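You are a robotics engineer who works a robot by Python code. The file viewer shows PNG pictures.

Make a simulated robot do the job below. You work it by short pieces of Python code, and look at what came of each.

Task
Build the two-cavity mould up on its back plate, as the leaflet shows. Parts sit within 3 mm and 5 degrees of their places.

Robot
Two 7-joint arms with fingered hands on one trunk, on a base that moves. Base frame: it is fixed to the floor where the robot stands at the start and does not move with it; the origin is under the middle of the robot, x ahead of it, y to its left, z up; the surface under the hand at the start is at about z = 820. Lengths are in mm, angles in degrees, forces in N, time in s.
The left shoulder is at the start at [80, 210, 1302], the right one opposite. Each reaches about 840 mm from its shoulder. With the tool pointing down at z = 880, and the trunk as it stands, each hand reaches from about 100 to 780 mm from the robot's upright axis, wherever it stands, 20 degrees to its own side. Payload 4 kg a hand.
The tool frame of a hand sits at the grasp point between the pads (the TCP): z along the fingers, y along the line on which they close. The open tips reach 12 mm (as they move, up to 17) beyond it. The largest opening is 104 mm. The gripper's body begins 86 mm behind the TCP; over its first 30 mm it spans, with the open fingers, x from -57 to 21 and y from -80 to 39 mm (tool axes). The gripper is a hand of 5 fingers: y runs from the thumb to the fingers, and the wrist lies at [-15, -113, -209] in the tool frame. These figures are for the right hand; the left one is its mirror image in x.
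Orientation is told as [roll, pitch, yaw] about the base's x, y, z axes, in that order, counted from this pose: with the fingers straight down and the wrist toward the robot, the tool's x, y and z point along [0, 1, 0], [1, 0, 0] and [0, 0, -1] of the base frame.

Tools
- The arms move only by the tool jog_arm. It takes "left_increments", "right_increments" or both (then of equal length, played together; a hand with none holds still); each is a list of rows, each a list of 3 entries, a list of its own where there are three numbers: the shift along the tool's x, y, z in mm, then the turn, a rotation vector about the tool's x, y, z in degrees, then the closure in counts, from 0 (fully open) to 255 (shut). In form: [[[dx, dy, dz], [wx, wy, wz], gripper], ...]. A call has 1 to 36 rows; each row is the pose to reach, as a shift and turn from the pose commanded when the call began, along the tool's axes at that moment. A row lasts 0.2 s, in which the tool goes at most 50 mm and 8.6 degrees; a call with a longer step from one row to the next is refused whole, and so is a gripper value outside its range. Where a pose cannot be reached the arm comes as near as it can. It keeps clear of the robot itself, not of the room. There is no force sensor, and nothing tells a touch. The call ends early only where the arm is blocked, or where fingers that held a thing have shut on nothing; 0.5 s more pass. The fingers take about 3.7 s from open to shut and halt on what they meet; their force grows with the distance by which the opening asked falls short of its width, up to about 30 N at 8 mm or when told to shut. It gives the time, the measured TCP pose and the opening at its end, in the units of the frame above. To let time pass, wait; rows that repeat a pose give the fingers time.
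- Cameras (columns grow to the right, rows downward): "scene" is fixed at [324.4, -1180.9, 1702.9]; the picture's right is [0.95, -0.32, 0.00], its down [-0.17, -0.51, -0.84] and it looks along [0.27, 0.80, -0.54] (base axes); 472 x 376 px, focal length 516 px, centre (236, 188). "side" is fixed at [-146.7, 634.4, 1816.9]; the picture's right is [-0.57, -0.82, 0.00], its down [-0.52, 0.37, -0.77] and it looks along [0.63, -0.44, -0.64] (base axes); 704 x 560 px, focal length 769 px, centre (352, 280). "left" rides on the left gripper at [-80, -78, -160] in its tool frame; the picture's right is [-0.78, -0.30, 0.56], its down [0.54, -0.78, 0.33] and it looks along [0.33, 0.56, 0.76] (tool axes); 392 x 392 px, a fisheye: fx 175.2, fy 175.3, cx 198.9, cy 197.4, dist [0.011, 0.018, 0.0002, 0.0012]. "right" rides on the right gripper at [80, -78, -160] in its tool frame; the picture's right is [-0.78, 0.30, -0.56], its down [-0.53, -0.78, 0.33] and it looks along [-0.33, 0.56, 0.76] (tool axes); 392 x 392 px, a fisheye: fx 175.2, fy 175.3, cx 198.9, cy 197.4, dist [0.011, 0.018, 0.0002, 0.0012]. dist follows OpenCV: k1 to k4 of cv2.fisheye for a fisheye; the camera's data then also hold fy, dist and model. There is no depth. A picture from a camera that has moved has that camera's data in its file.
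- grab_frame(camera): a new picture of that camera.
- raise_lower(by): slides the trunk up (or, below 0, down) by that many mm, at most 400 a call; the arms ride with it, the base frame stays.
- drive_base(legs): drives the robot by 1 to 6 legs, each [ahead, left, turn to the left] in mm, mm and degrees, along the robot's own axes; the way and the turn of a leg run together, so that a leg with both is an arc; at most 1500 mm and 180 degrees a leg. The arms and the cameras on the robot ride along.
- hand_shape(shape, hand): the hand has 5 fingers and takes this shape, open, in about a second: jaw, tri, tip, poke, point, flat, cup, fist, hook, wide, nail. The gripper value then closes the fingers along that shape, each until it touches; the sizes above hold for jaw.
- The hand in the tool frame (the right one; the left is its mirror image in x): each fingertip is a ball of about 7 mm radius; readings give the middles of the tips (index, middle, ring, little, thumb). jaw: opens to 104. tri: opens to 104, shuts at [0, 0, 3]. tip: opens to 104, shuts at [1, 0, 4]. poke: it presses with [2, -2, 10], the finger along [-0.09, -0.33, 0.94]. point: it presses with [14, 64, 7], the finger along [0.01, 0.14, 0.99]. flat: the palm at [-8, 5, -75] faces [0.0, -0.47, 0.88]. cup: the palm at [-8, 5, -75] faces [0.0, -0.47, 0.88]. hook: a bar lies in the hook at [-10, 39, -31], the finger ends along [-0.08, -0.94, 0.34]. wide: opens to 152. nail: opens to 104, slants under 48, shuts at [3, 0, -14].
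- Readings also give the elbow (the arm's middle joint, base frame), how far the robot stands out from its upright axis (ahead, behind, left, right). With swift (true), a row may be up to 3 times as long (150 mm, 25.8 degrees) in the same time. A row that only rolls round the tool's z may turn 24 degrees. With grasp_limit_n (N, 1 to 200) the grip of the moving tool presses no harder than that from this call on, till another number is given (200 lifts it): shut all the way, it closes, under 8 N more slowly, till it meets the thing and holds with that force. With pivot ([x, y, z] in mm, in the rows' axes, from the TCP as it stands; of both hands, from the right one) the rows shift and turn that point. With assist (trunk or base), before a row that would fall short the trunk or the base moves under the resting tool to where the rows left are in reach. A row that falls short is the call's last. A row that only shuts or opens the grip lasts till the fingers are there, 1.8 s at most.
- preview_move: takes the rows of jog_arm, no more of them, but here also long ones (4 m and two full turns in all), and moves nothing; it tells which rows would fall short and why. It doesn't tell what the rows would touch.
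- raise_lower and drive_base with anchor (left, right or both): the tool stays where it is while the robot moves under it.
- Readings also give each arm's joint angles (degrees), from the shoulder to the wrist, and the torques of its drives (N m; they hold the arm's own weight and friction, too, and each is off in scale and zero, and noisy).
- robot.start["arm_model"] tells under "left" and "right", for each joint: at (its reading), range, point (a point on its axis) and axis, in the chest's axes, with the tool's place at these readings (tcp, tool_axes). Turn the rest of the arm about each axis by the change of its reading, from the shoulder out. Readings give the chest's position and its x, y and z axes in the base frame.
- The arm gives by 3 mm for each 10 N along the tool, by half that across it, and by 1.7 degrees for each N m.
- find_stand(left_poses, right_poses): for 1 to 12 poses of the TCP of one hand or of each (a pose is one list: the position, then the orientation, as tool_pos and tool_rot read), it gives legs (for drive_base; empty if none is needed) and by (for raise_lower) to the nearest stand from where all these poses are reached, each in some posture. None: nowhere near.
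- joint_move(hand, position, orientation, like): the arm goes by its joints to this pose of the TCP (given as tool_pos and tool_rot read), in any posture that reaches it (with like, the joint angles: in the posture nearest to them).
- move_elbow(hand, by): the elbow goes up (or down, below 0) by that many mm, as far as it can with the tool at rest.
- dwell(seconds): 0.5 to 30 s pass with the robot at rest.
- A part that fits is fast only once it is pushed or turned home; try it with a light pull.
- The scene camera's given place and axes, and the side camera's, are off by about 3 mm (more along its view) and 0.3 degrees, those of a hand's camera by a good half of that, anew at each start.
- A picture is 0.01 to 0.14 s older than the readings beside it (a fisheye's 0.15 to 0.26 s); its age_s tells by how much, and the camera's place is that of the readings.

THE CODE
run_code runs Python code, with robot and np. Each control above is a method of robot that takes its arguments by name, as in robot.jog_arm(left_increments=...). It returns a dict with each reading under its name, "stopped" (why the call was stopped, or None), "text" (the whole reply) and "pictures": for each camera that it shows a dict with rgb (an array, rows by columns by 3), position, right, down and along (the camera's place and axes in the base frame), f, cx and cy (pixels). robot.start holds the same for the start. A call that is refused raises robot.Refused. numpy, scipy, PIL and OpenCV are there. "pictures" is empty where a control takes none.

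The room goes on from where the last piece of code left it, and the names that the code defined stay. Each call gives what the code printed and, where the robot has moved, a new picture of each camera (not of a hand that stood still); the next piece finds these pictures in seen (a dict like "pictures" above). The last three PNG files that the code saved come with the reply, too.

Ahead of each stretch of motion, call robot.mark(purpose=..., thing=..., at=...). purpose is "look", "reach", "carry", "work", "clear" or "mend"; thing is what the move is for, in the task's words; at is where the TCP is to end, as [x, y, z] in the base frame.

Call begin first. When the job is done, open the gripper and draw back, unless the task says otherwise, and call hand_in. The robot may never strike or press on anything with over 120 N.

Request:
begin()

```text
The code runs in /workdir/runs/start0.
time: 0.0
left_tool_pos: [440.7, 115.7, 1088.9]
left_tool_rot: [0.0, 0.0, 0.0]
left_grip_width: 103.7
left_shape: jaw
left_fingertips: [[-6.0, 57.8, 3.2], [12.1, 58.1, 4.3], [28.2, 60.0, 0.4], [42.7, 57.0, -18.8], [-0.2, -59.7, 1.8]]
left_joint angles: [-12.5, 28.6, -6.2, 122.0, -9.1, -114.8, 12.4]
left_joint torques: [-0.35, 9.27, -0.15, 3.68, -0.17, 0.8, 0.03]
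left_elbow: [203.5, 184.8, 1026.8]
right_tool_pos: [534.7, -242.3, 1082.1]
right_tool_rot: [0.0, 0.2, 0.0]
right_grip_width: 103.7
right_shape: jaw
right_fingertips: [[6.0, 57.9, 2.7], [-10.8, 58.9, 4.3], [-27.8, 58.1, -0.1], [-43.1, 56.3, -19.8], [-1.0, -59.4, 2.0]]
right_joint angles: [23.3, 38.5, -20.0, 103.1, 14.5, -101.5, 4.6]
right_joint torques: [-0.21, 11.09, 1.25, 4.2, -0.12, 0.86, -0.05]
right_elbow: [235.9, -285.3, 1054.8]
trunk travel left (down, up): [-677.0, 163.0]
robot x, y, heading: [-1.5, -3.3, 0.2]
stands out: [611.0, 270.0, 286.0, 340.0]
chest position: [3.4, -0.5, 1301.8]
chest axes: [[1.0, 0.0, -0.0025], [0.0, 1.0, 0.0004], [0.0025, -0.0004, 1.0]]
at 0 s; pictures: scene, right, left, side
```

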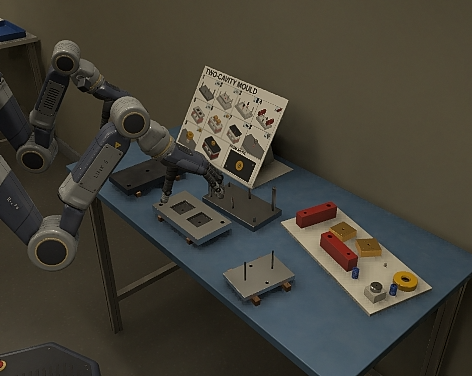

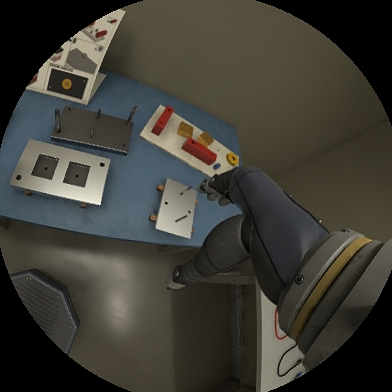

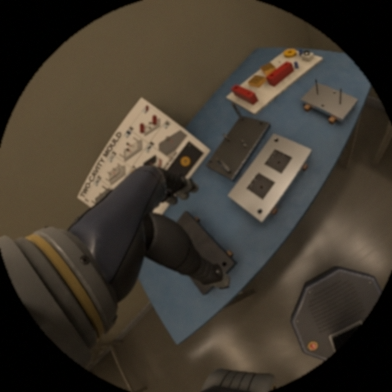

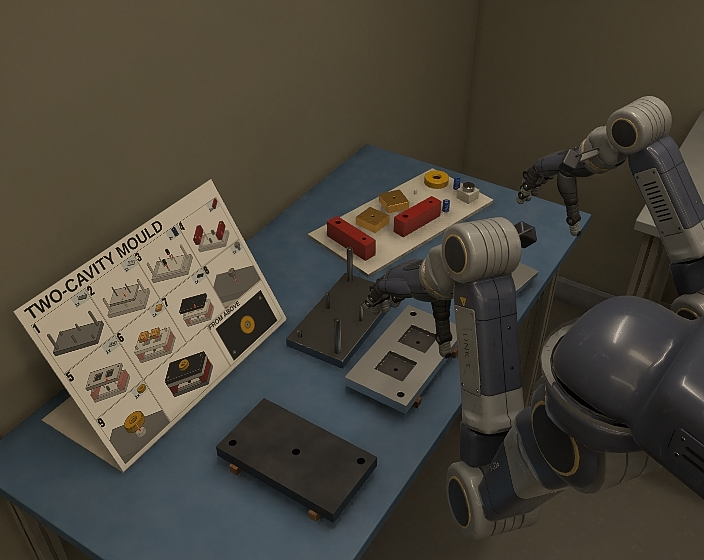

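```python
from PIL import Image
import cv2
P=robot.start['pictures']
for k,v in P.items():
    print(k,{a:b for a,b in v.items() if a!='rgb'})
print(robot.start.keys())
print(robot.start['arm_model'])
def crop(img,box,s,name):
    im=Image.fromarray(img).crop(box); im=im.resize((int(im.width*s),int(im.height*s)),Image.LANCZOS); im.save(name)
crop(P['side']['rgb'],(0,170,300,480),4,'a.png')
crop(P['scene']['rgb'],(165,55,300,200),8,'b.png')
crop(P['side']['rgb'],(270,150,560,420),4,'c.png')
```

```text
scene {'position': array([  324.4, -1180.9,  1702.9]), 'right': array([ 0.9461, -0.3238,  0.    ]), 'down': array([-0.1736, -0.5072, -0.8441]), 'along': array([ 0.2733,  0.7987, -0.5361]), 'f': 516.5, 'cx': 236.0, 'cy': 188.0, 'age_s': 0.14}
right {'position': array([ 457.9, -161. , 1241. ]), 'right': array([ 0.2963, -0.7768,  0.5556]), 'down': array([-0.778 , -0.5339, -0.3314]), 'along': array([ 0.5541, -0.3341, -0.7625]), 'f': 175.2, 'cx': 198.9, 'cy': 197.4, 'fy': 175.3, 'dist': array([0.011 , 0.018 , 0.0002, 0.0012]), 'model': 'fisheye', 'age_s': 0.221}
left {'position': array([ 362.4,   35.7, 1250.2]), 'right': array([-0.2977, -0.7757, -0.5565]), 'down': array([-0.7769,  0.5356, -0.331 ]), 'along': array([ 0.5548,  0.3338, -0.7621]), 'f': 175.2, 'cx': 198.9, 'cy': 197.4, 'fy': 175.3, 'dist': array([0.011 , 0.018 , 0.0002, 0.0012]), 'model': 'fisheye', 'age_s': 0.166}
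side {'position': array([-146.7,  634.4, 1816.9]), 'right': array([-0.5737, -0.8191,  0.    ]), 'down': array([-0.523 ,  0.3663, -0.7696]), 'along': array([ 0.6303, -0.4415, -0.6386]), 'f': 769.3, 'cx': 352.0, 'cy': 280.0, 'age_s': 0.137}
dict_keys(['stopped', 'text', 'time', 'left_tool_pos', 'left_tool_rot', 'left_grip_width', 'left_shape', 'left_fingertips', 'left_joint angles', 'left_joint torques', 'left_elbow', 'right_tool_pos', 'right_tool_rot', 'right_grip_width', 'right_shape', 'right_fingertips', 'right_joint angles', 'right_joint torques', 'right_elbow', 'trunk travel left (down, up)', 'robot x, y, heading', 'stands out', 'chest position', 'chest axes', 'pictures', 'arm_model'])
{'left': {'at': [-12.48, 28.62, -6.24, 121.98, -9.13, -114.75, 12.41], 'range': [[-107.0, 107.0], [-66.0, 124.0], [-147.0, 147.0], [2.0, 147.0], [-164.0, 164.0], [-115.0, 115.0], [-172.0, 172.0]], 'point': [[76.6, 210.6, 70.2], [76.8, 210.6, 0.2], [119.1, 201.2, -78.7], [201.2, 185.3, -272.4], [228.0, 171.5, -179.0], [320.3, 131.7, -1.5], [362.7, 131.7, -57.3]], 'axis': [[-0.0025, 0.0004, 1.0], [-0.2162, -0.9764, -0.0001], [-0.4699, 0.1039, 0.8766], [-0.3079, -0.95, -0.0524], [-0.4529, 0.1948, -0.87], [-0.1712, -0.9767, -0.1295], [-0.6049, 0.0005, 0.7963]], 'slides': [False, False, False, False, False, False, False], 'tcp': [434.6, 116.6, -210.3], 'tool_axes': [[0.0001, 1.0, -0.0005], [1.0, 0.0, 0.0039], [0.0039, -0.0005, -1.0]]}, 'right': {'at': [23.27, 38.54, -19.99, 103.09, 14.51, -101.46, 4.63], 'range': [[-107.0, 107.0], [-66.0, 124.0], [-147.0, 147.0], [2.0, 147.0], [-164.0, 164.0], [-115.0, 115.0], [-172.0, 172.0]], 'point': [[76.6, -209.4, 70.4], [76.8, -209.4, 0.4], [128.5, -231.6, -69.9], [232.9, -283.8, -245.6], [281.2, -271.6, -161.1], [415.4, -255.4, -8.3], [457.7, -255.4,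 -64.0]], 'axis': [[0.0025, -0.0004, -1.0], [-0.395, -0.9187, -0.0006], [0.5743, -0.2465, -0.7806], [-0.1261, -0.9689, 0.2131], [0.6577, 0.0792, 0.7491], [0.064, -0.9967, 0.0492], [0.6049, -0.0005, -0.7963]], 'slides': [False, False, False, False, False, False, False], 'tcp': [529.7, -240.5, -217.1], 'tool_axes': [[0.0003, 1.0, -0.0003], [1.0, -0.0003, 0.0038], [0.0038, -0.0003, -1.0]]}}
at 0 s; pictures: a.png, b.png, c.png
```

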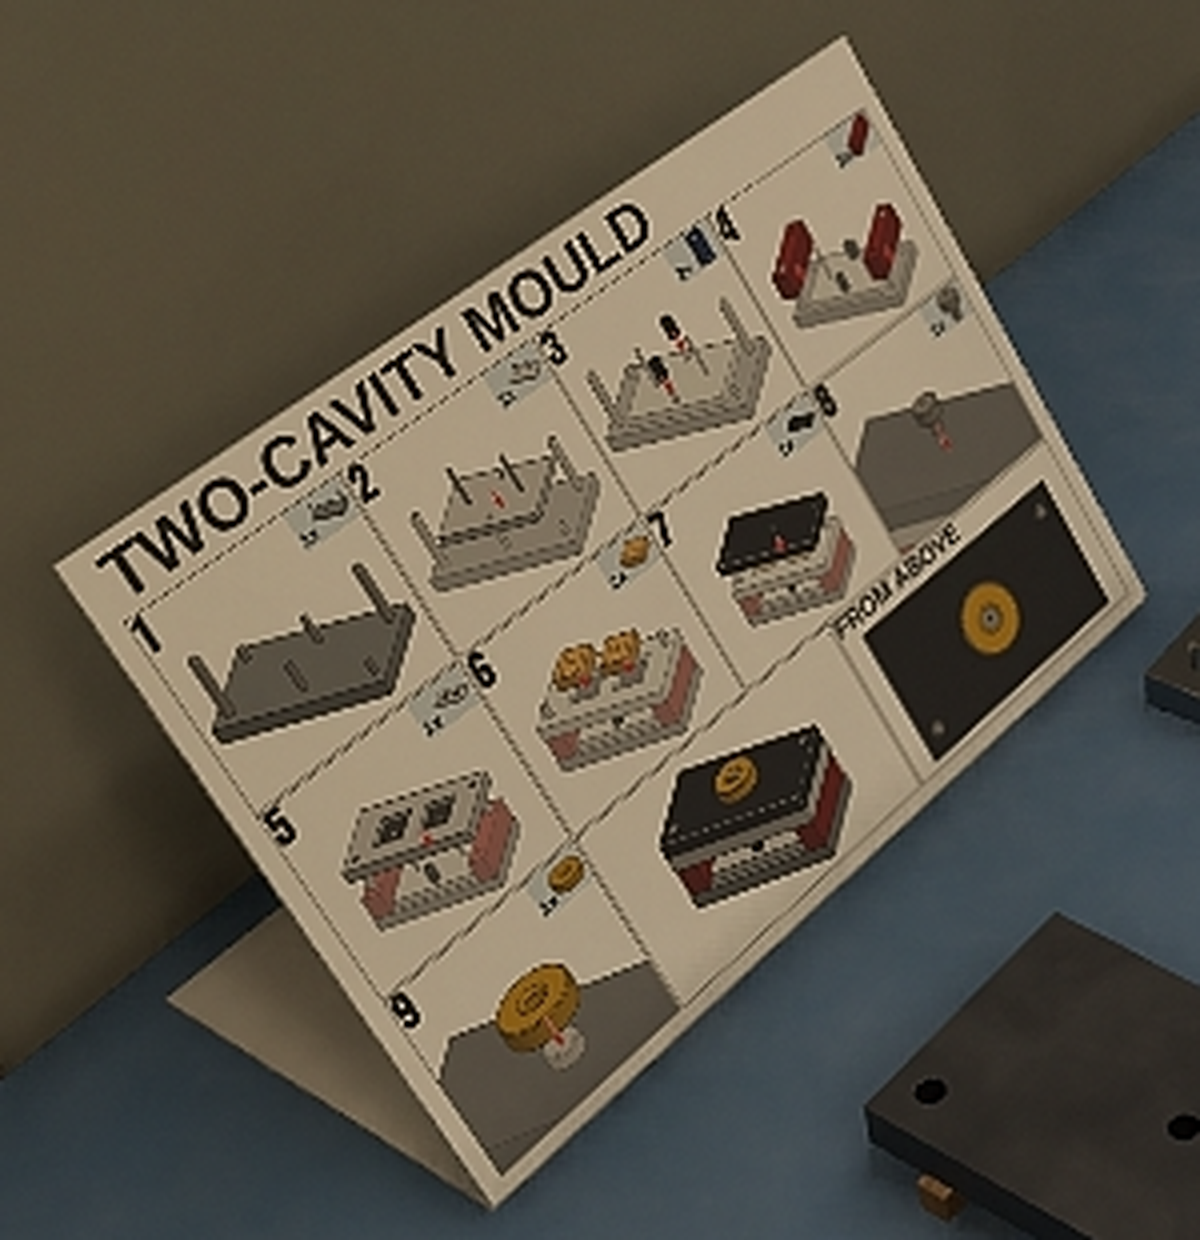

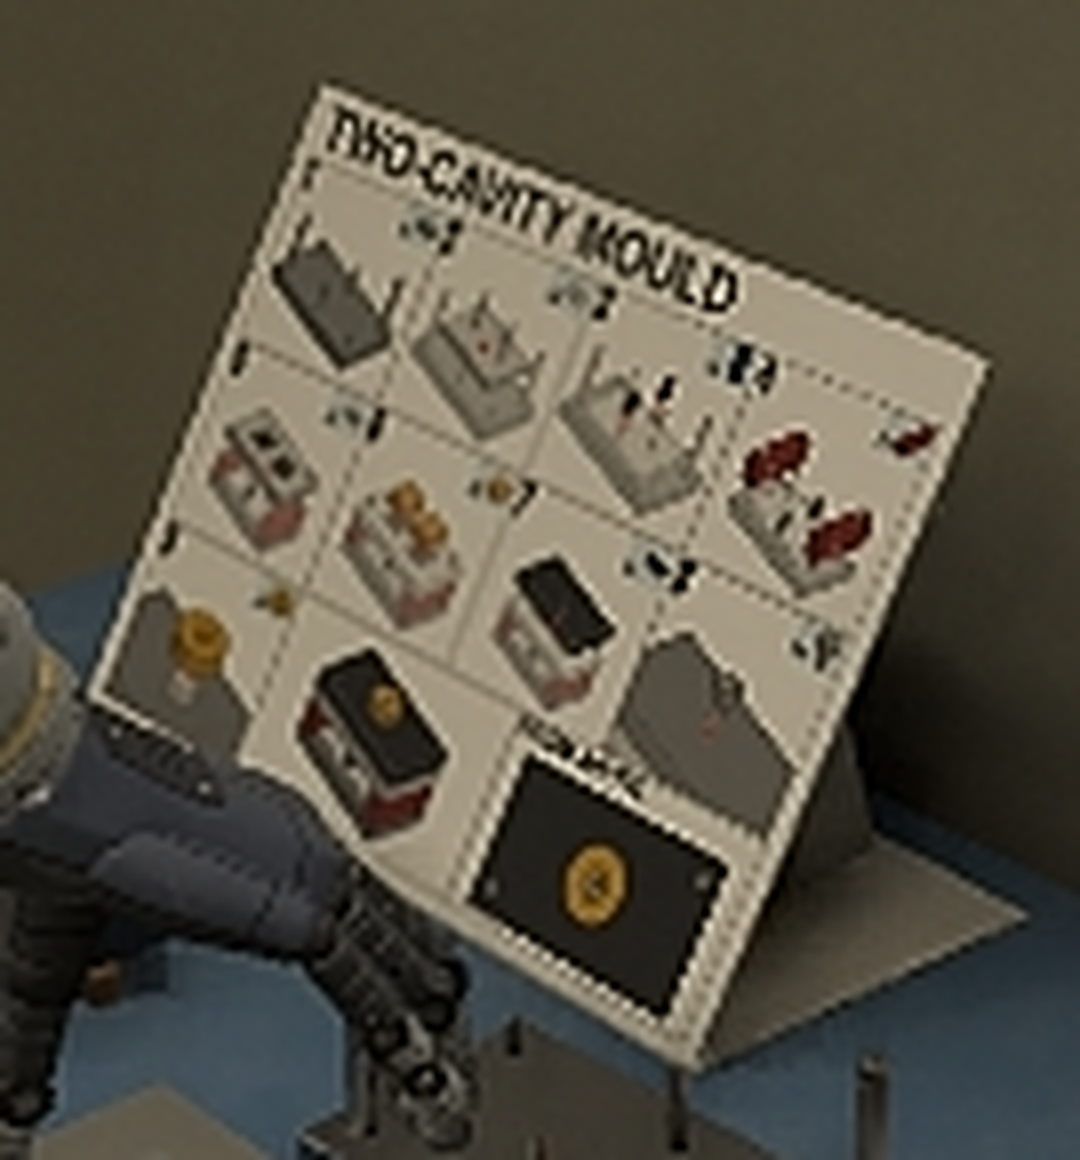

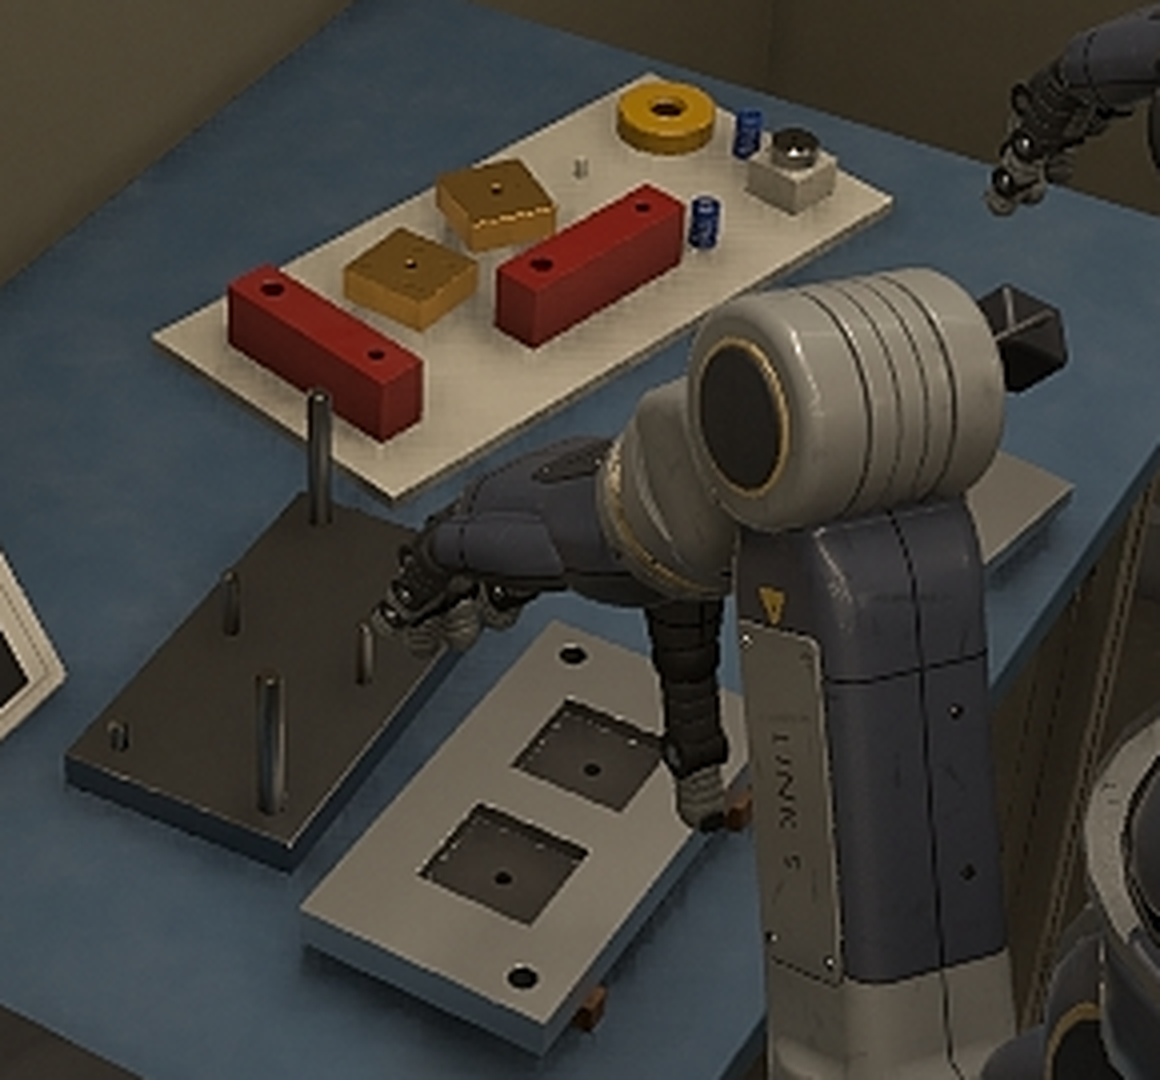

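```python
import time
def grab(cam,n=1):
    acc=None
    for i in range(n):
        r=robot.grab_frame(camera=cam); p=r['pictures'][cam]
        acc=p['rgb'].astype(float) if acc is None else acc+p['rgb']
    p=dict(p); p['f32']=(acc/n).astype(np.float32); p['rgb']=np.clip(acc/n+.5,0,255).astype(np.uint8); p['r']=r
    return p
t=time.time()
S0={c:grab(c,6) for c in ['side','scene','left','right']}
print(time.time()-t, S0['side']['r']['text'])
src=np.float32([[54/4,170+567/4],[846/4,170+36/4],[1147/4,170+595/4],[494/4,170+1210/4]])-0.5
W,H=1500,1200
M=cv2.getPerspectiveTransform(src,np.float32([[0,0],[W,0],[W,H],[0,H]]))
o=cv2.warpPerspective(S0['side']['f32'],M,(W,H),flags=cv2.INTER_CUBIC)
Image.fromarray(np.clip(o*1.4,0,255).astype(np.uint8)).save('a.png')
crop(np.clip(S0['scene']['f32']*1.5,0,255).astype(np.uint8),(140,170,300,320),8,'b.png')
crop(np.clip(S0['scene']['f32']*1.4,0,255).astype(np.uint8),(275,190,440,325),8,'c.png')
```

```text
10.356770277023315 taken
at 0 s; pictures: a.png, b.png, c.png
```

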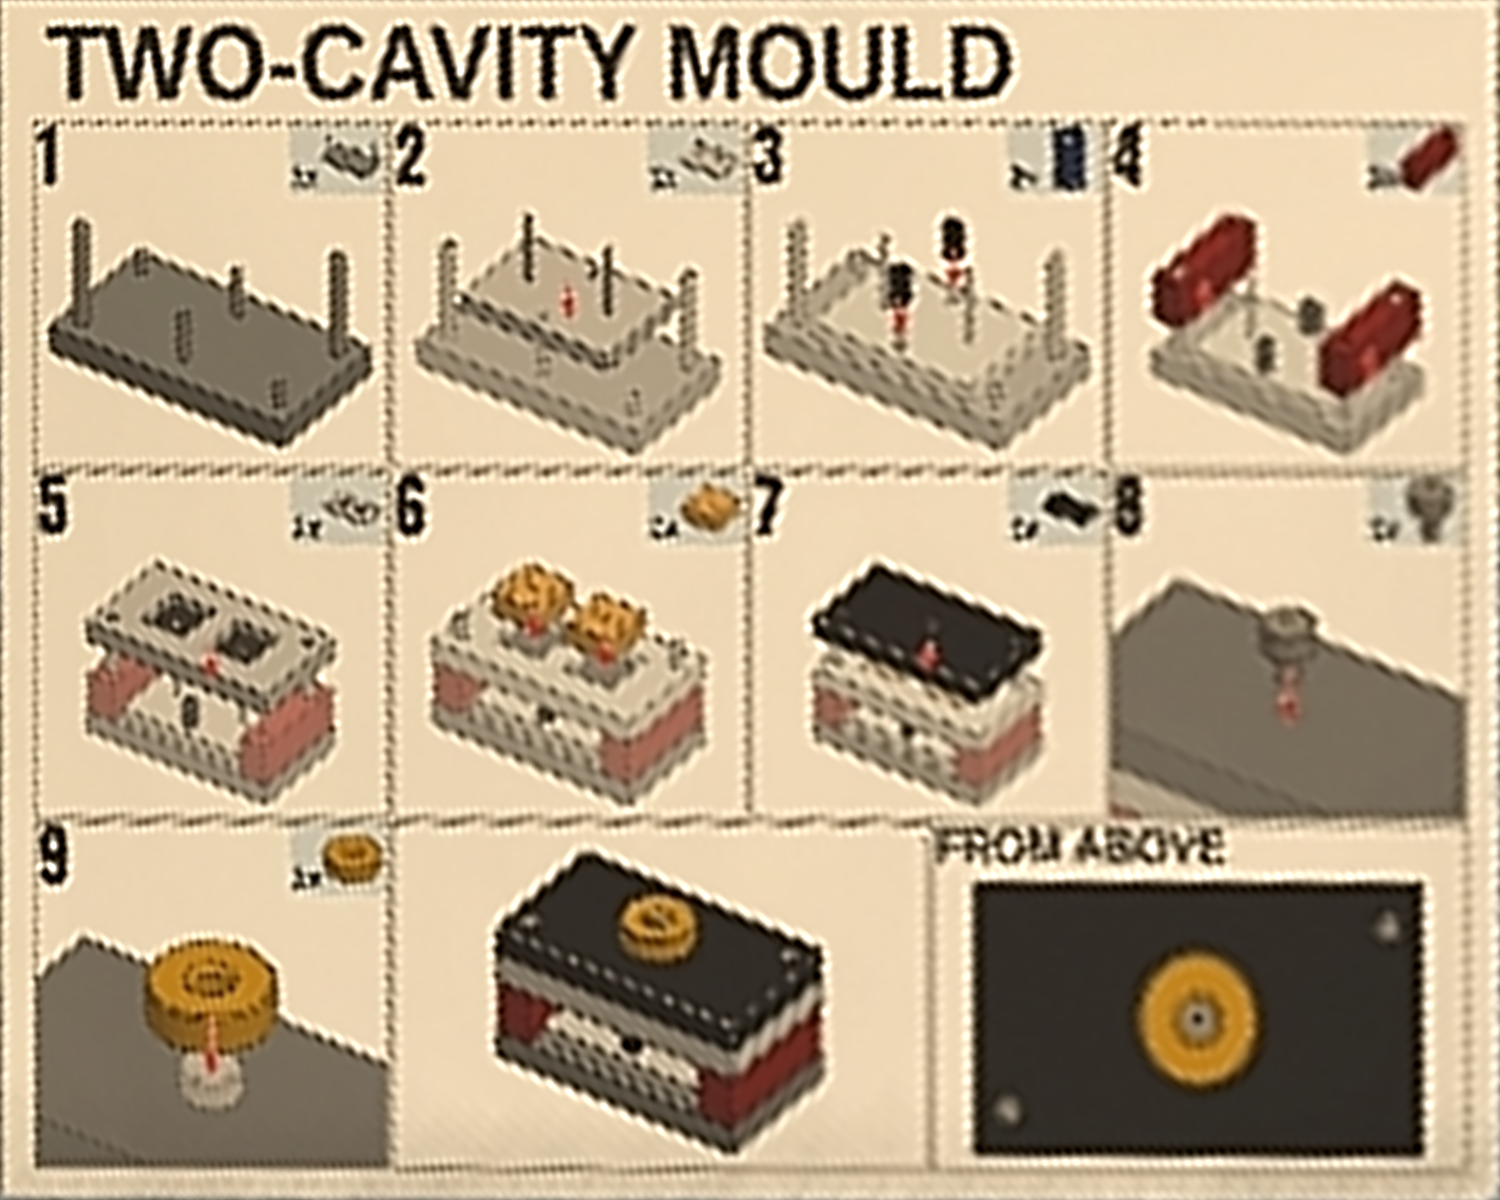

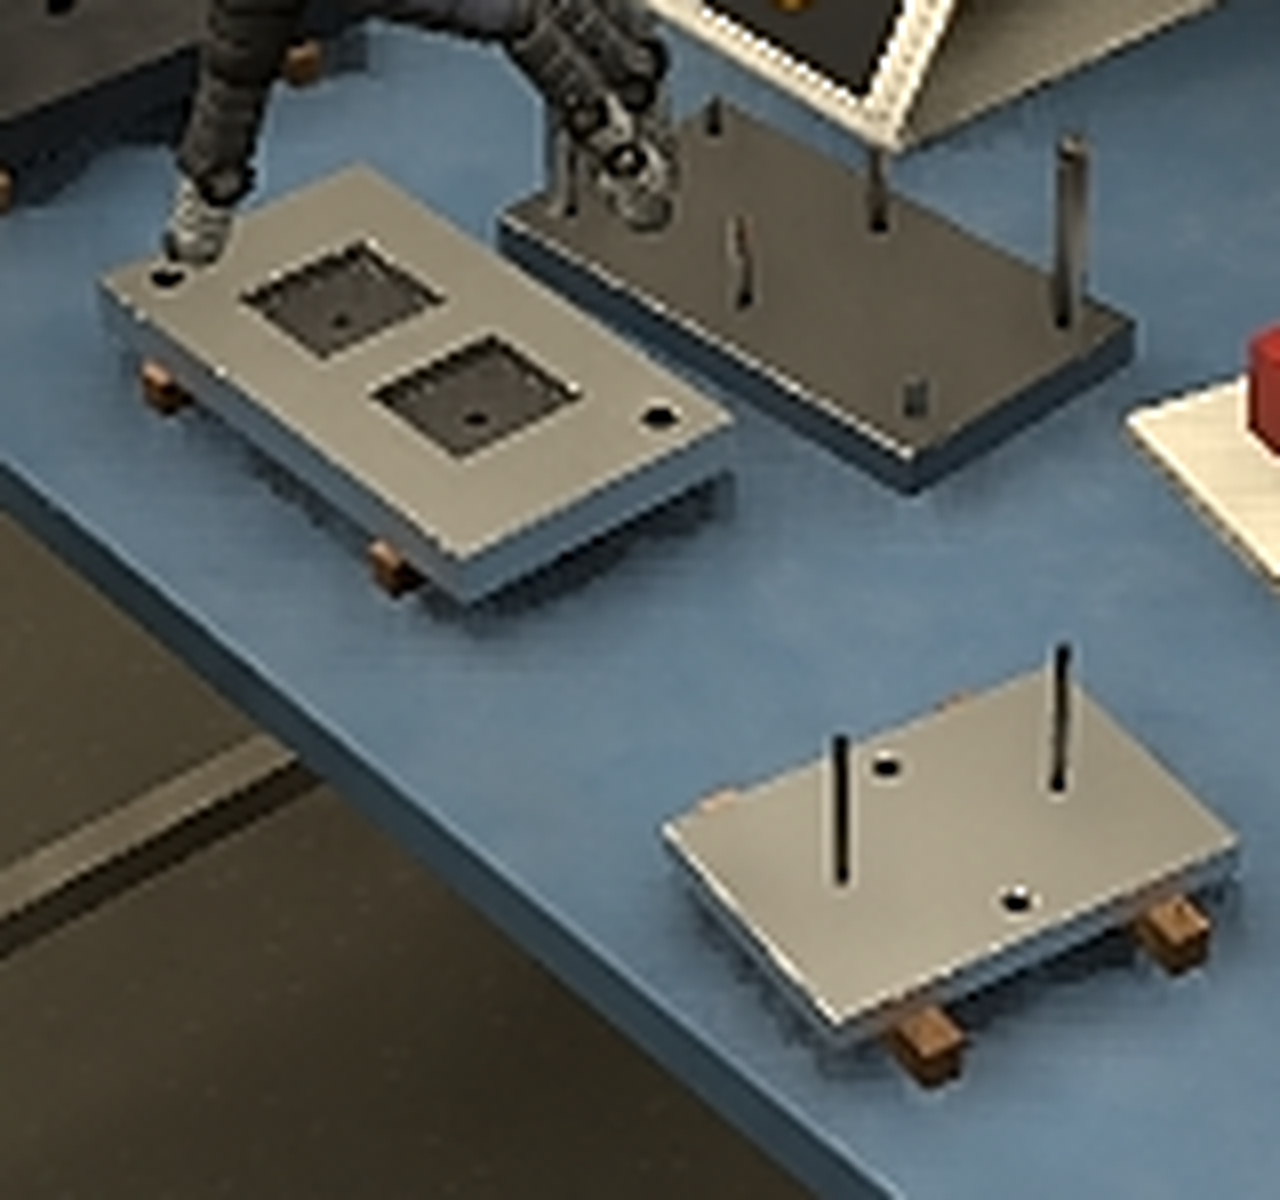

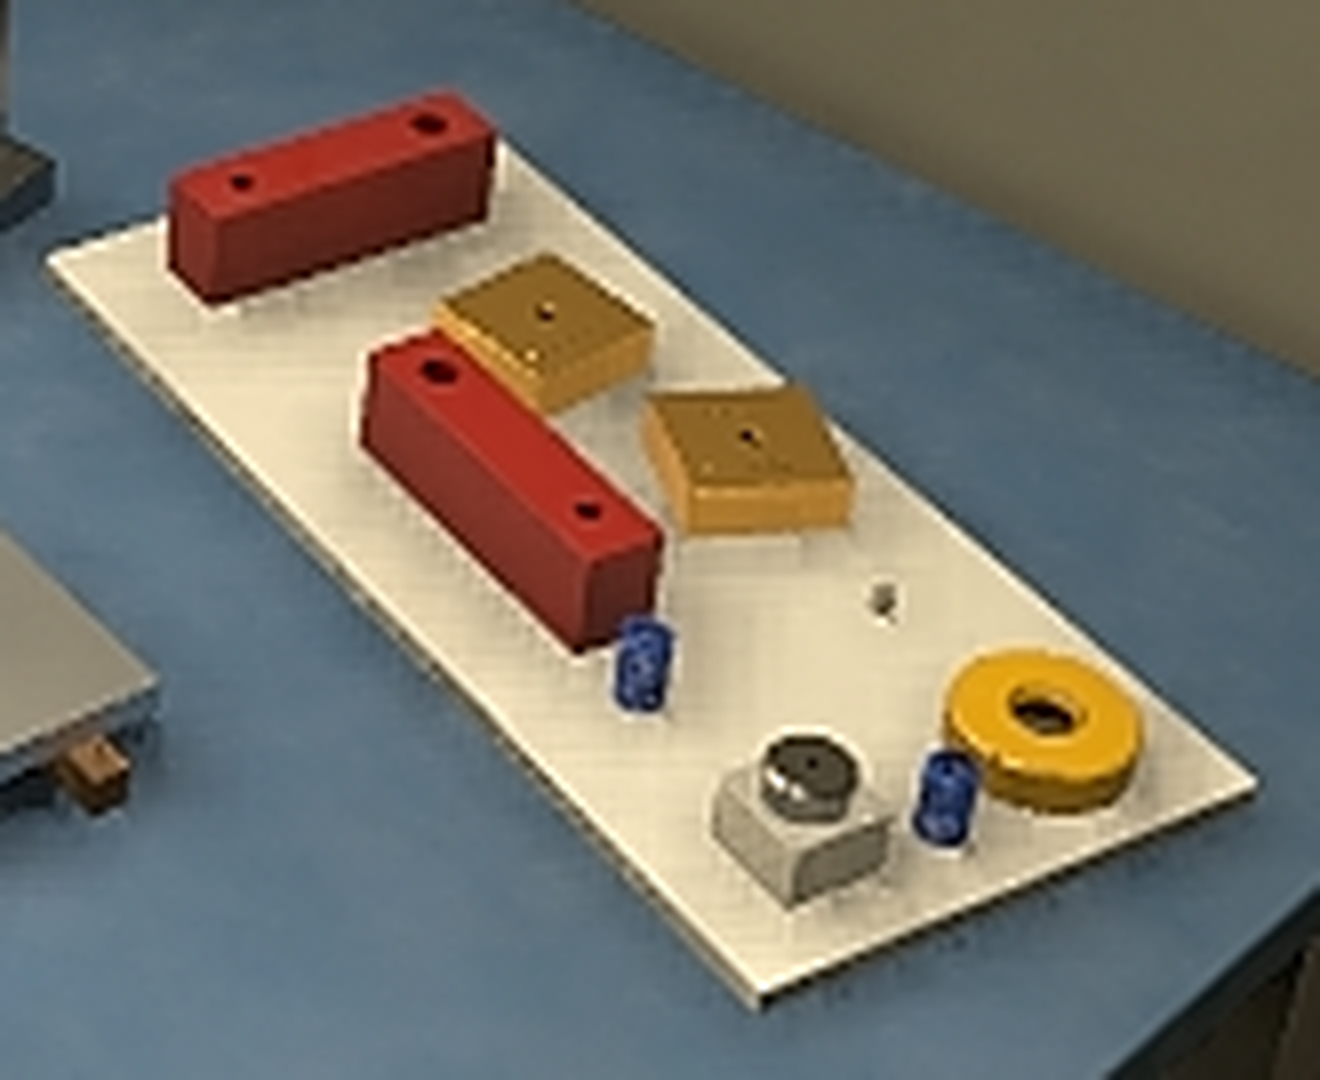

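```python
from scipy.spatial.transform import Rotation as Rot, Slerp
from scipy.optimize import least_squares
from PIL import ImageDraw
np.set_printoptions(precision=2,suppress=True,linewidth=160)
def camR(c):
    M=np.array([c['right'],c['down'],c['along']],float)
    u,s,vt=np.linalg.svd(M); return u@vt
def proj(c,X):
    X=np.asarray(X,float); Y=(X-c['position'])@camR(c).T
    if c.get('model')=='fisheye':
        r=np.hypot(Y[...,0],Y[...,1]); th=np.arctan2(r,Y[...,2]); k=c['dist']
        td=th*(1+k[0]*th**2+k[1]*th**4+k[2]*th**6+k[3]*th**8)
        s=td/np.maximum(r,1e-9)
        return np.stack([c['f']*Y[...,0]*s+c['cx'],c['fy']*Y[...,1]*s+c['cy']],-1)
    return np.stack([c['f']*Y[...,0]/Y[...,2]+c['cx'],c['f']*Y[...,1]/Y[...,2]+c['cy']],-1)
def ray(c,uv):
    uv=np.asarray(uv,float)
    x=(uv[...,0]-c['cx'])/c['f']; y=(uv[...,1]-c['cy'])/c.get('fy',c['f'])
    if c.get('model')=='fisheye':
        td=np.hypot(x,y); th=td.copy(); k=c['dist']
        for i in range(20):
            f=th*(1+k[0]*th**2+k[1]*th**4+k[2]*th**6+k[3]*th**8)-td
            th=th-f/(1+3*k[0]*th**2+5*k[1]*th**4+7*k[2]*th**6+9*k[3]*th**8)
        s=np.sin(th)/np.maximum(td,1e-9); d=np.stack([x*s,y*s,np.cos(th)],-1)
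    else:
        d=np.stack([x,y,np.ones_like(x)],-1); d/=np.linalg.norm(d,axis=-1,keepdims=True)
    return d@camR(c)
def onz(c,uv,z):
    d=ray(c,uv); t=(z-c['position'][2])/d[...,2]; return c['position']+d*t[...,None]
def tri(obs):
    A=np.zeros((3,3)); b=np.zeros(3)
    for c,uv in obs:
        d=ray(c,uv); Q=np.eye(3)-np.outer(d,d); A+=Q; b+=Q@c['position']
    X=np.linalg.solve(A,b)
    return X,[float(np.round(np.linalg.norm(proj(c,X)-uv),2)) for c,uv in obs]
sc,sd=S0['scene'],S0['side']
B=lambda x,y:(140+x/8,170+y/8)
C=lambda x,y:(275+x/8,190+y/8)
D=lambda x,y:(270+x/4,150+y/4)
pts={'pillarR top':(B(1072,143),D(319,394)),'pillarR bot':(B(1066,322),D(320,519)),
'bp farleft':(B(722,103),D(66,757)),'bp nearleft':(B(500,216),D(291,846)),'bp farright':(B(1135,320),D(302,492)),
'cav holeL':(B(167,277),D(522,976)),'cav holeR':(B(660,416),D(573,654)),
'cav nearleft':(B(101,280),D(544,1024)),'cav farleft':(B(358,163),D(300,908)),'cav farright':(B(735,418),D(556,620)),
'cav pinL':(B(342,320),D(503,878)),'cav pinR':(B(477,417),D(592,769)),
'r1 big':(C(429,123),D(272,289)),'r1 small':(C(242,181),D(375,354)),'r2 big':(C(439,371),D(541,264)),'r2 small':(C(588,510),D(642,207)),
'ins1':(C(546,313),D(411,264)),'ins2':(C(747,435),D(497,188)),'ring':(C(1044,708),D(667,106)),'bush':(C(811,764),D(795,141)),
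'spr1':(C(648,630),D(706,203)),'spr2':(C(951,763),D(749,115)),'peg':(C(884,590),D(581,160)),
'tray a':(C(47,260),D(395,497)),'tray b':(C(760,997),D(893,200)),'tray c':(C(1258,780),D(650,73)),
'ej':(B(838,1024),D(1074,487))}
for k,(a,b) in pts.items(): print(k,*tri([(sc,a),(sd,b)]))
def ortho(c,x0,x1,y0,y1,z,s,gain=1.4):
    # picture: up = +x, right = -y
    xs=x1-(np.arange(int((x1-x0)*s))+.5)/s; ys=y1-(np.arange(int((y1-y0)*s))+.5)/s
    X=np.stack([*np.meshgrid(xs,ys,indexing='ij')],-1); X=np.concatenate([X,np.full(X.shape[:2]+(1,),z)],-1)
    uv=(proj(c,X)-0.5).astype(np.float32)
    o=cv2.remap(c.get('f32',c['rgb']).astype(np.float32),uv[...,0],uv[...,1],cv2.INTER_CUBIC)
    return np.clip(o*gain,0,255).astype(np.uint8)
crop(np.clip(S0['right']['f32']*1.4,0,255).astype(np.uint8),(0,60,260,260),6,'a.png')
crop(np.clip(S0['left']['f32']*1.4,0,255).astype(np.uint8),(130,30,380,310),5,'b.png')
crop(np.clip(S0['side']['f32']*1.8,0,255).astype(np.uint8),(200,380,400,540),6,'c.png')
```

```text
pillarR top [827.55 -41.66 913.9 ] [0.55, 0.81]
pillarR bot [827.9  -41.81 835.74] [0.77, 1.13]
bp farleft [758.43 149.05 831.79] [0.75, 1.31]
bp nearleft [651.71  97.21 832.88] [0.87, 1.49]
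bp farright [852.56 -47.62 834.48] [0.92, 1.34]
cav holeL [518.91  71.12 851.27] [0.79, 1.39]
cav holeR [662.89 -70.59 852.22] [0.87, 1.29]
cav nearleft [495.17  78.77 849.57] [1.11, 1.97]
cav farleft [604.23 124.64 850.56] [0.7, 1.26]
cav farright [687.19 -79.53 851.54] [0.96, 1.41]
cav pinL [575.52  37.29 841.47] [0.85, 1.42]
cav pinR [605.91 -36.78 841.89] [0.88, 1.37]
r1 big [ 970.08 -110.1   865.8 ] [0.72, 0.97]
r1 small [ 891.24 -121.07  865.83] [0.7, 0.95]
r2 big [ 905.41 -241.23  866.34] [0.77, 0.93]
r2 small [ 916.18 -320.35  866.7 ] [0.79, 0.9]
ins1 [ 969.2  -201.52  846.04] [0.82, 1.02]
ins2 [ 998.47 -283.79  848.06] [0.6, 0.7]
ring [1016.83 -424.24  843.39] [0.96, 0.98]
bush [ 923.25 -439.3   862.37] [0.94, 0.96]
spr1 [ 913.17 -364.82  854.44] [1.03, 1.13]
spr2 [ 968.49 -445.07  854.27] [0.88, 0.89]
peg [1008.21 -353.36  835.63] [0.58, 0.63]
tray a [831.63 -90.98 824.5 ] [0.83, 1.16]
tray b [ 884.55 -485.01  825.38] [0.84, 0.83]
tray c [1072.28 -458.28  826.85] [1.14, 1.13]
ej [ 624.11 -360.71  843.86] [1.33, 1.54]
at 0 s; pictures: a.png, b.png, c.png
```

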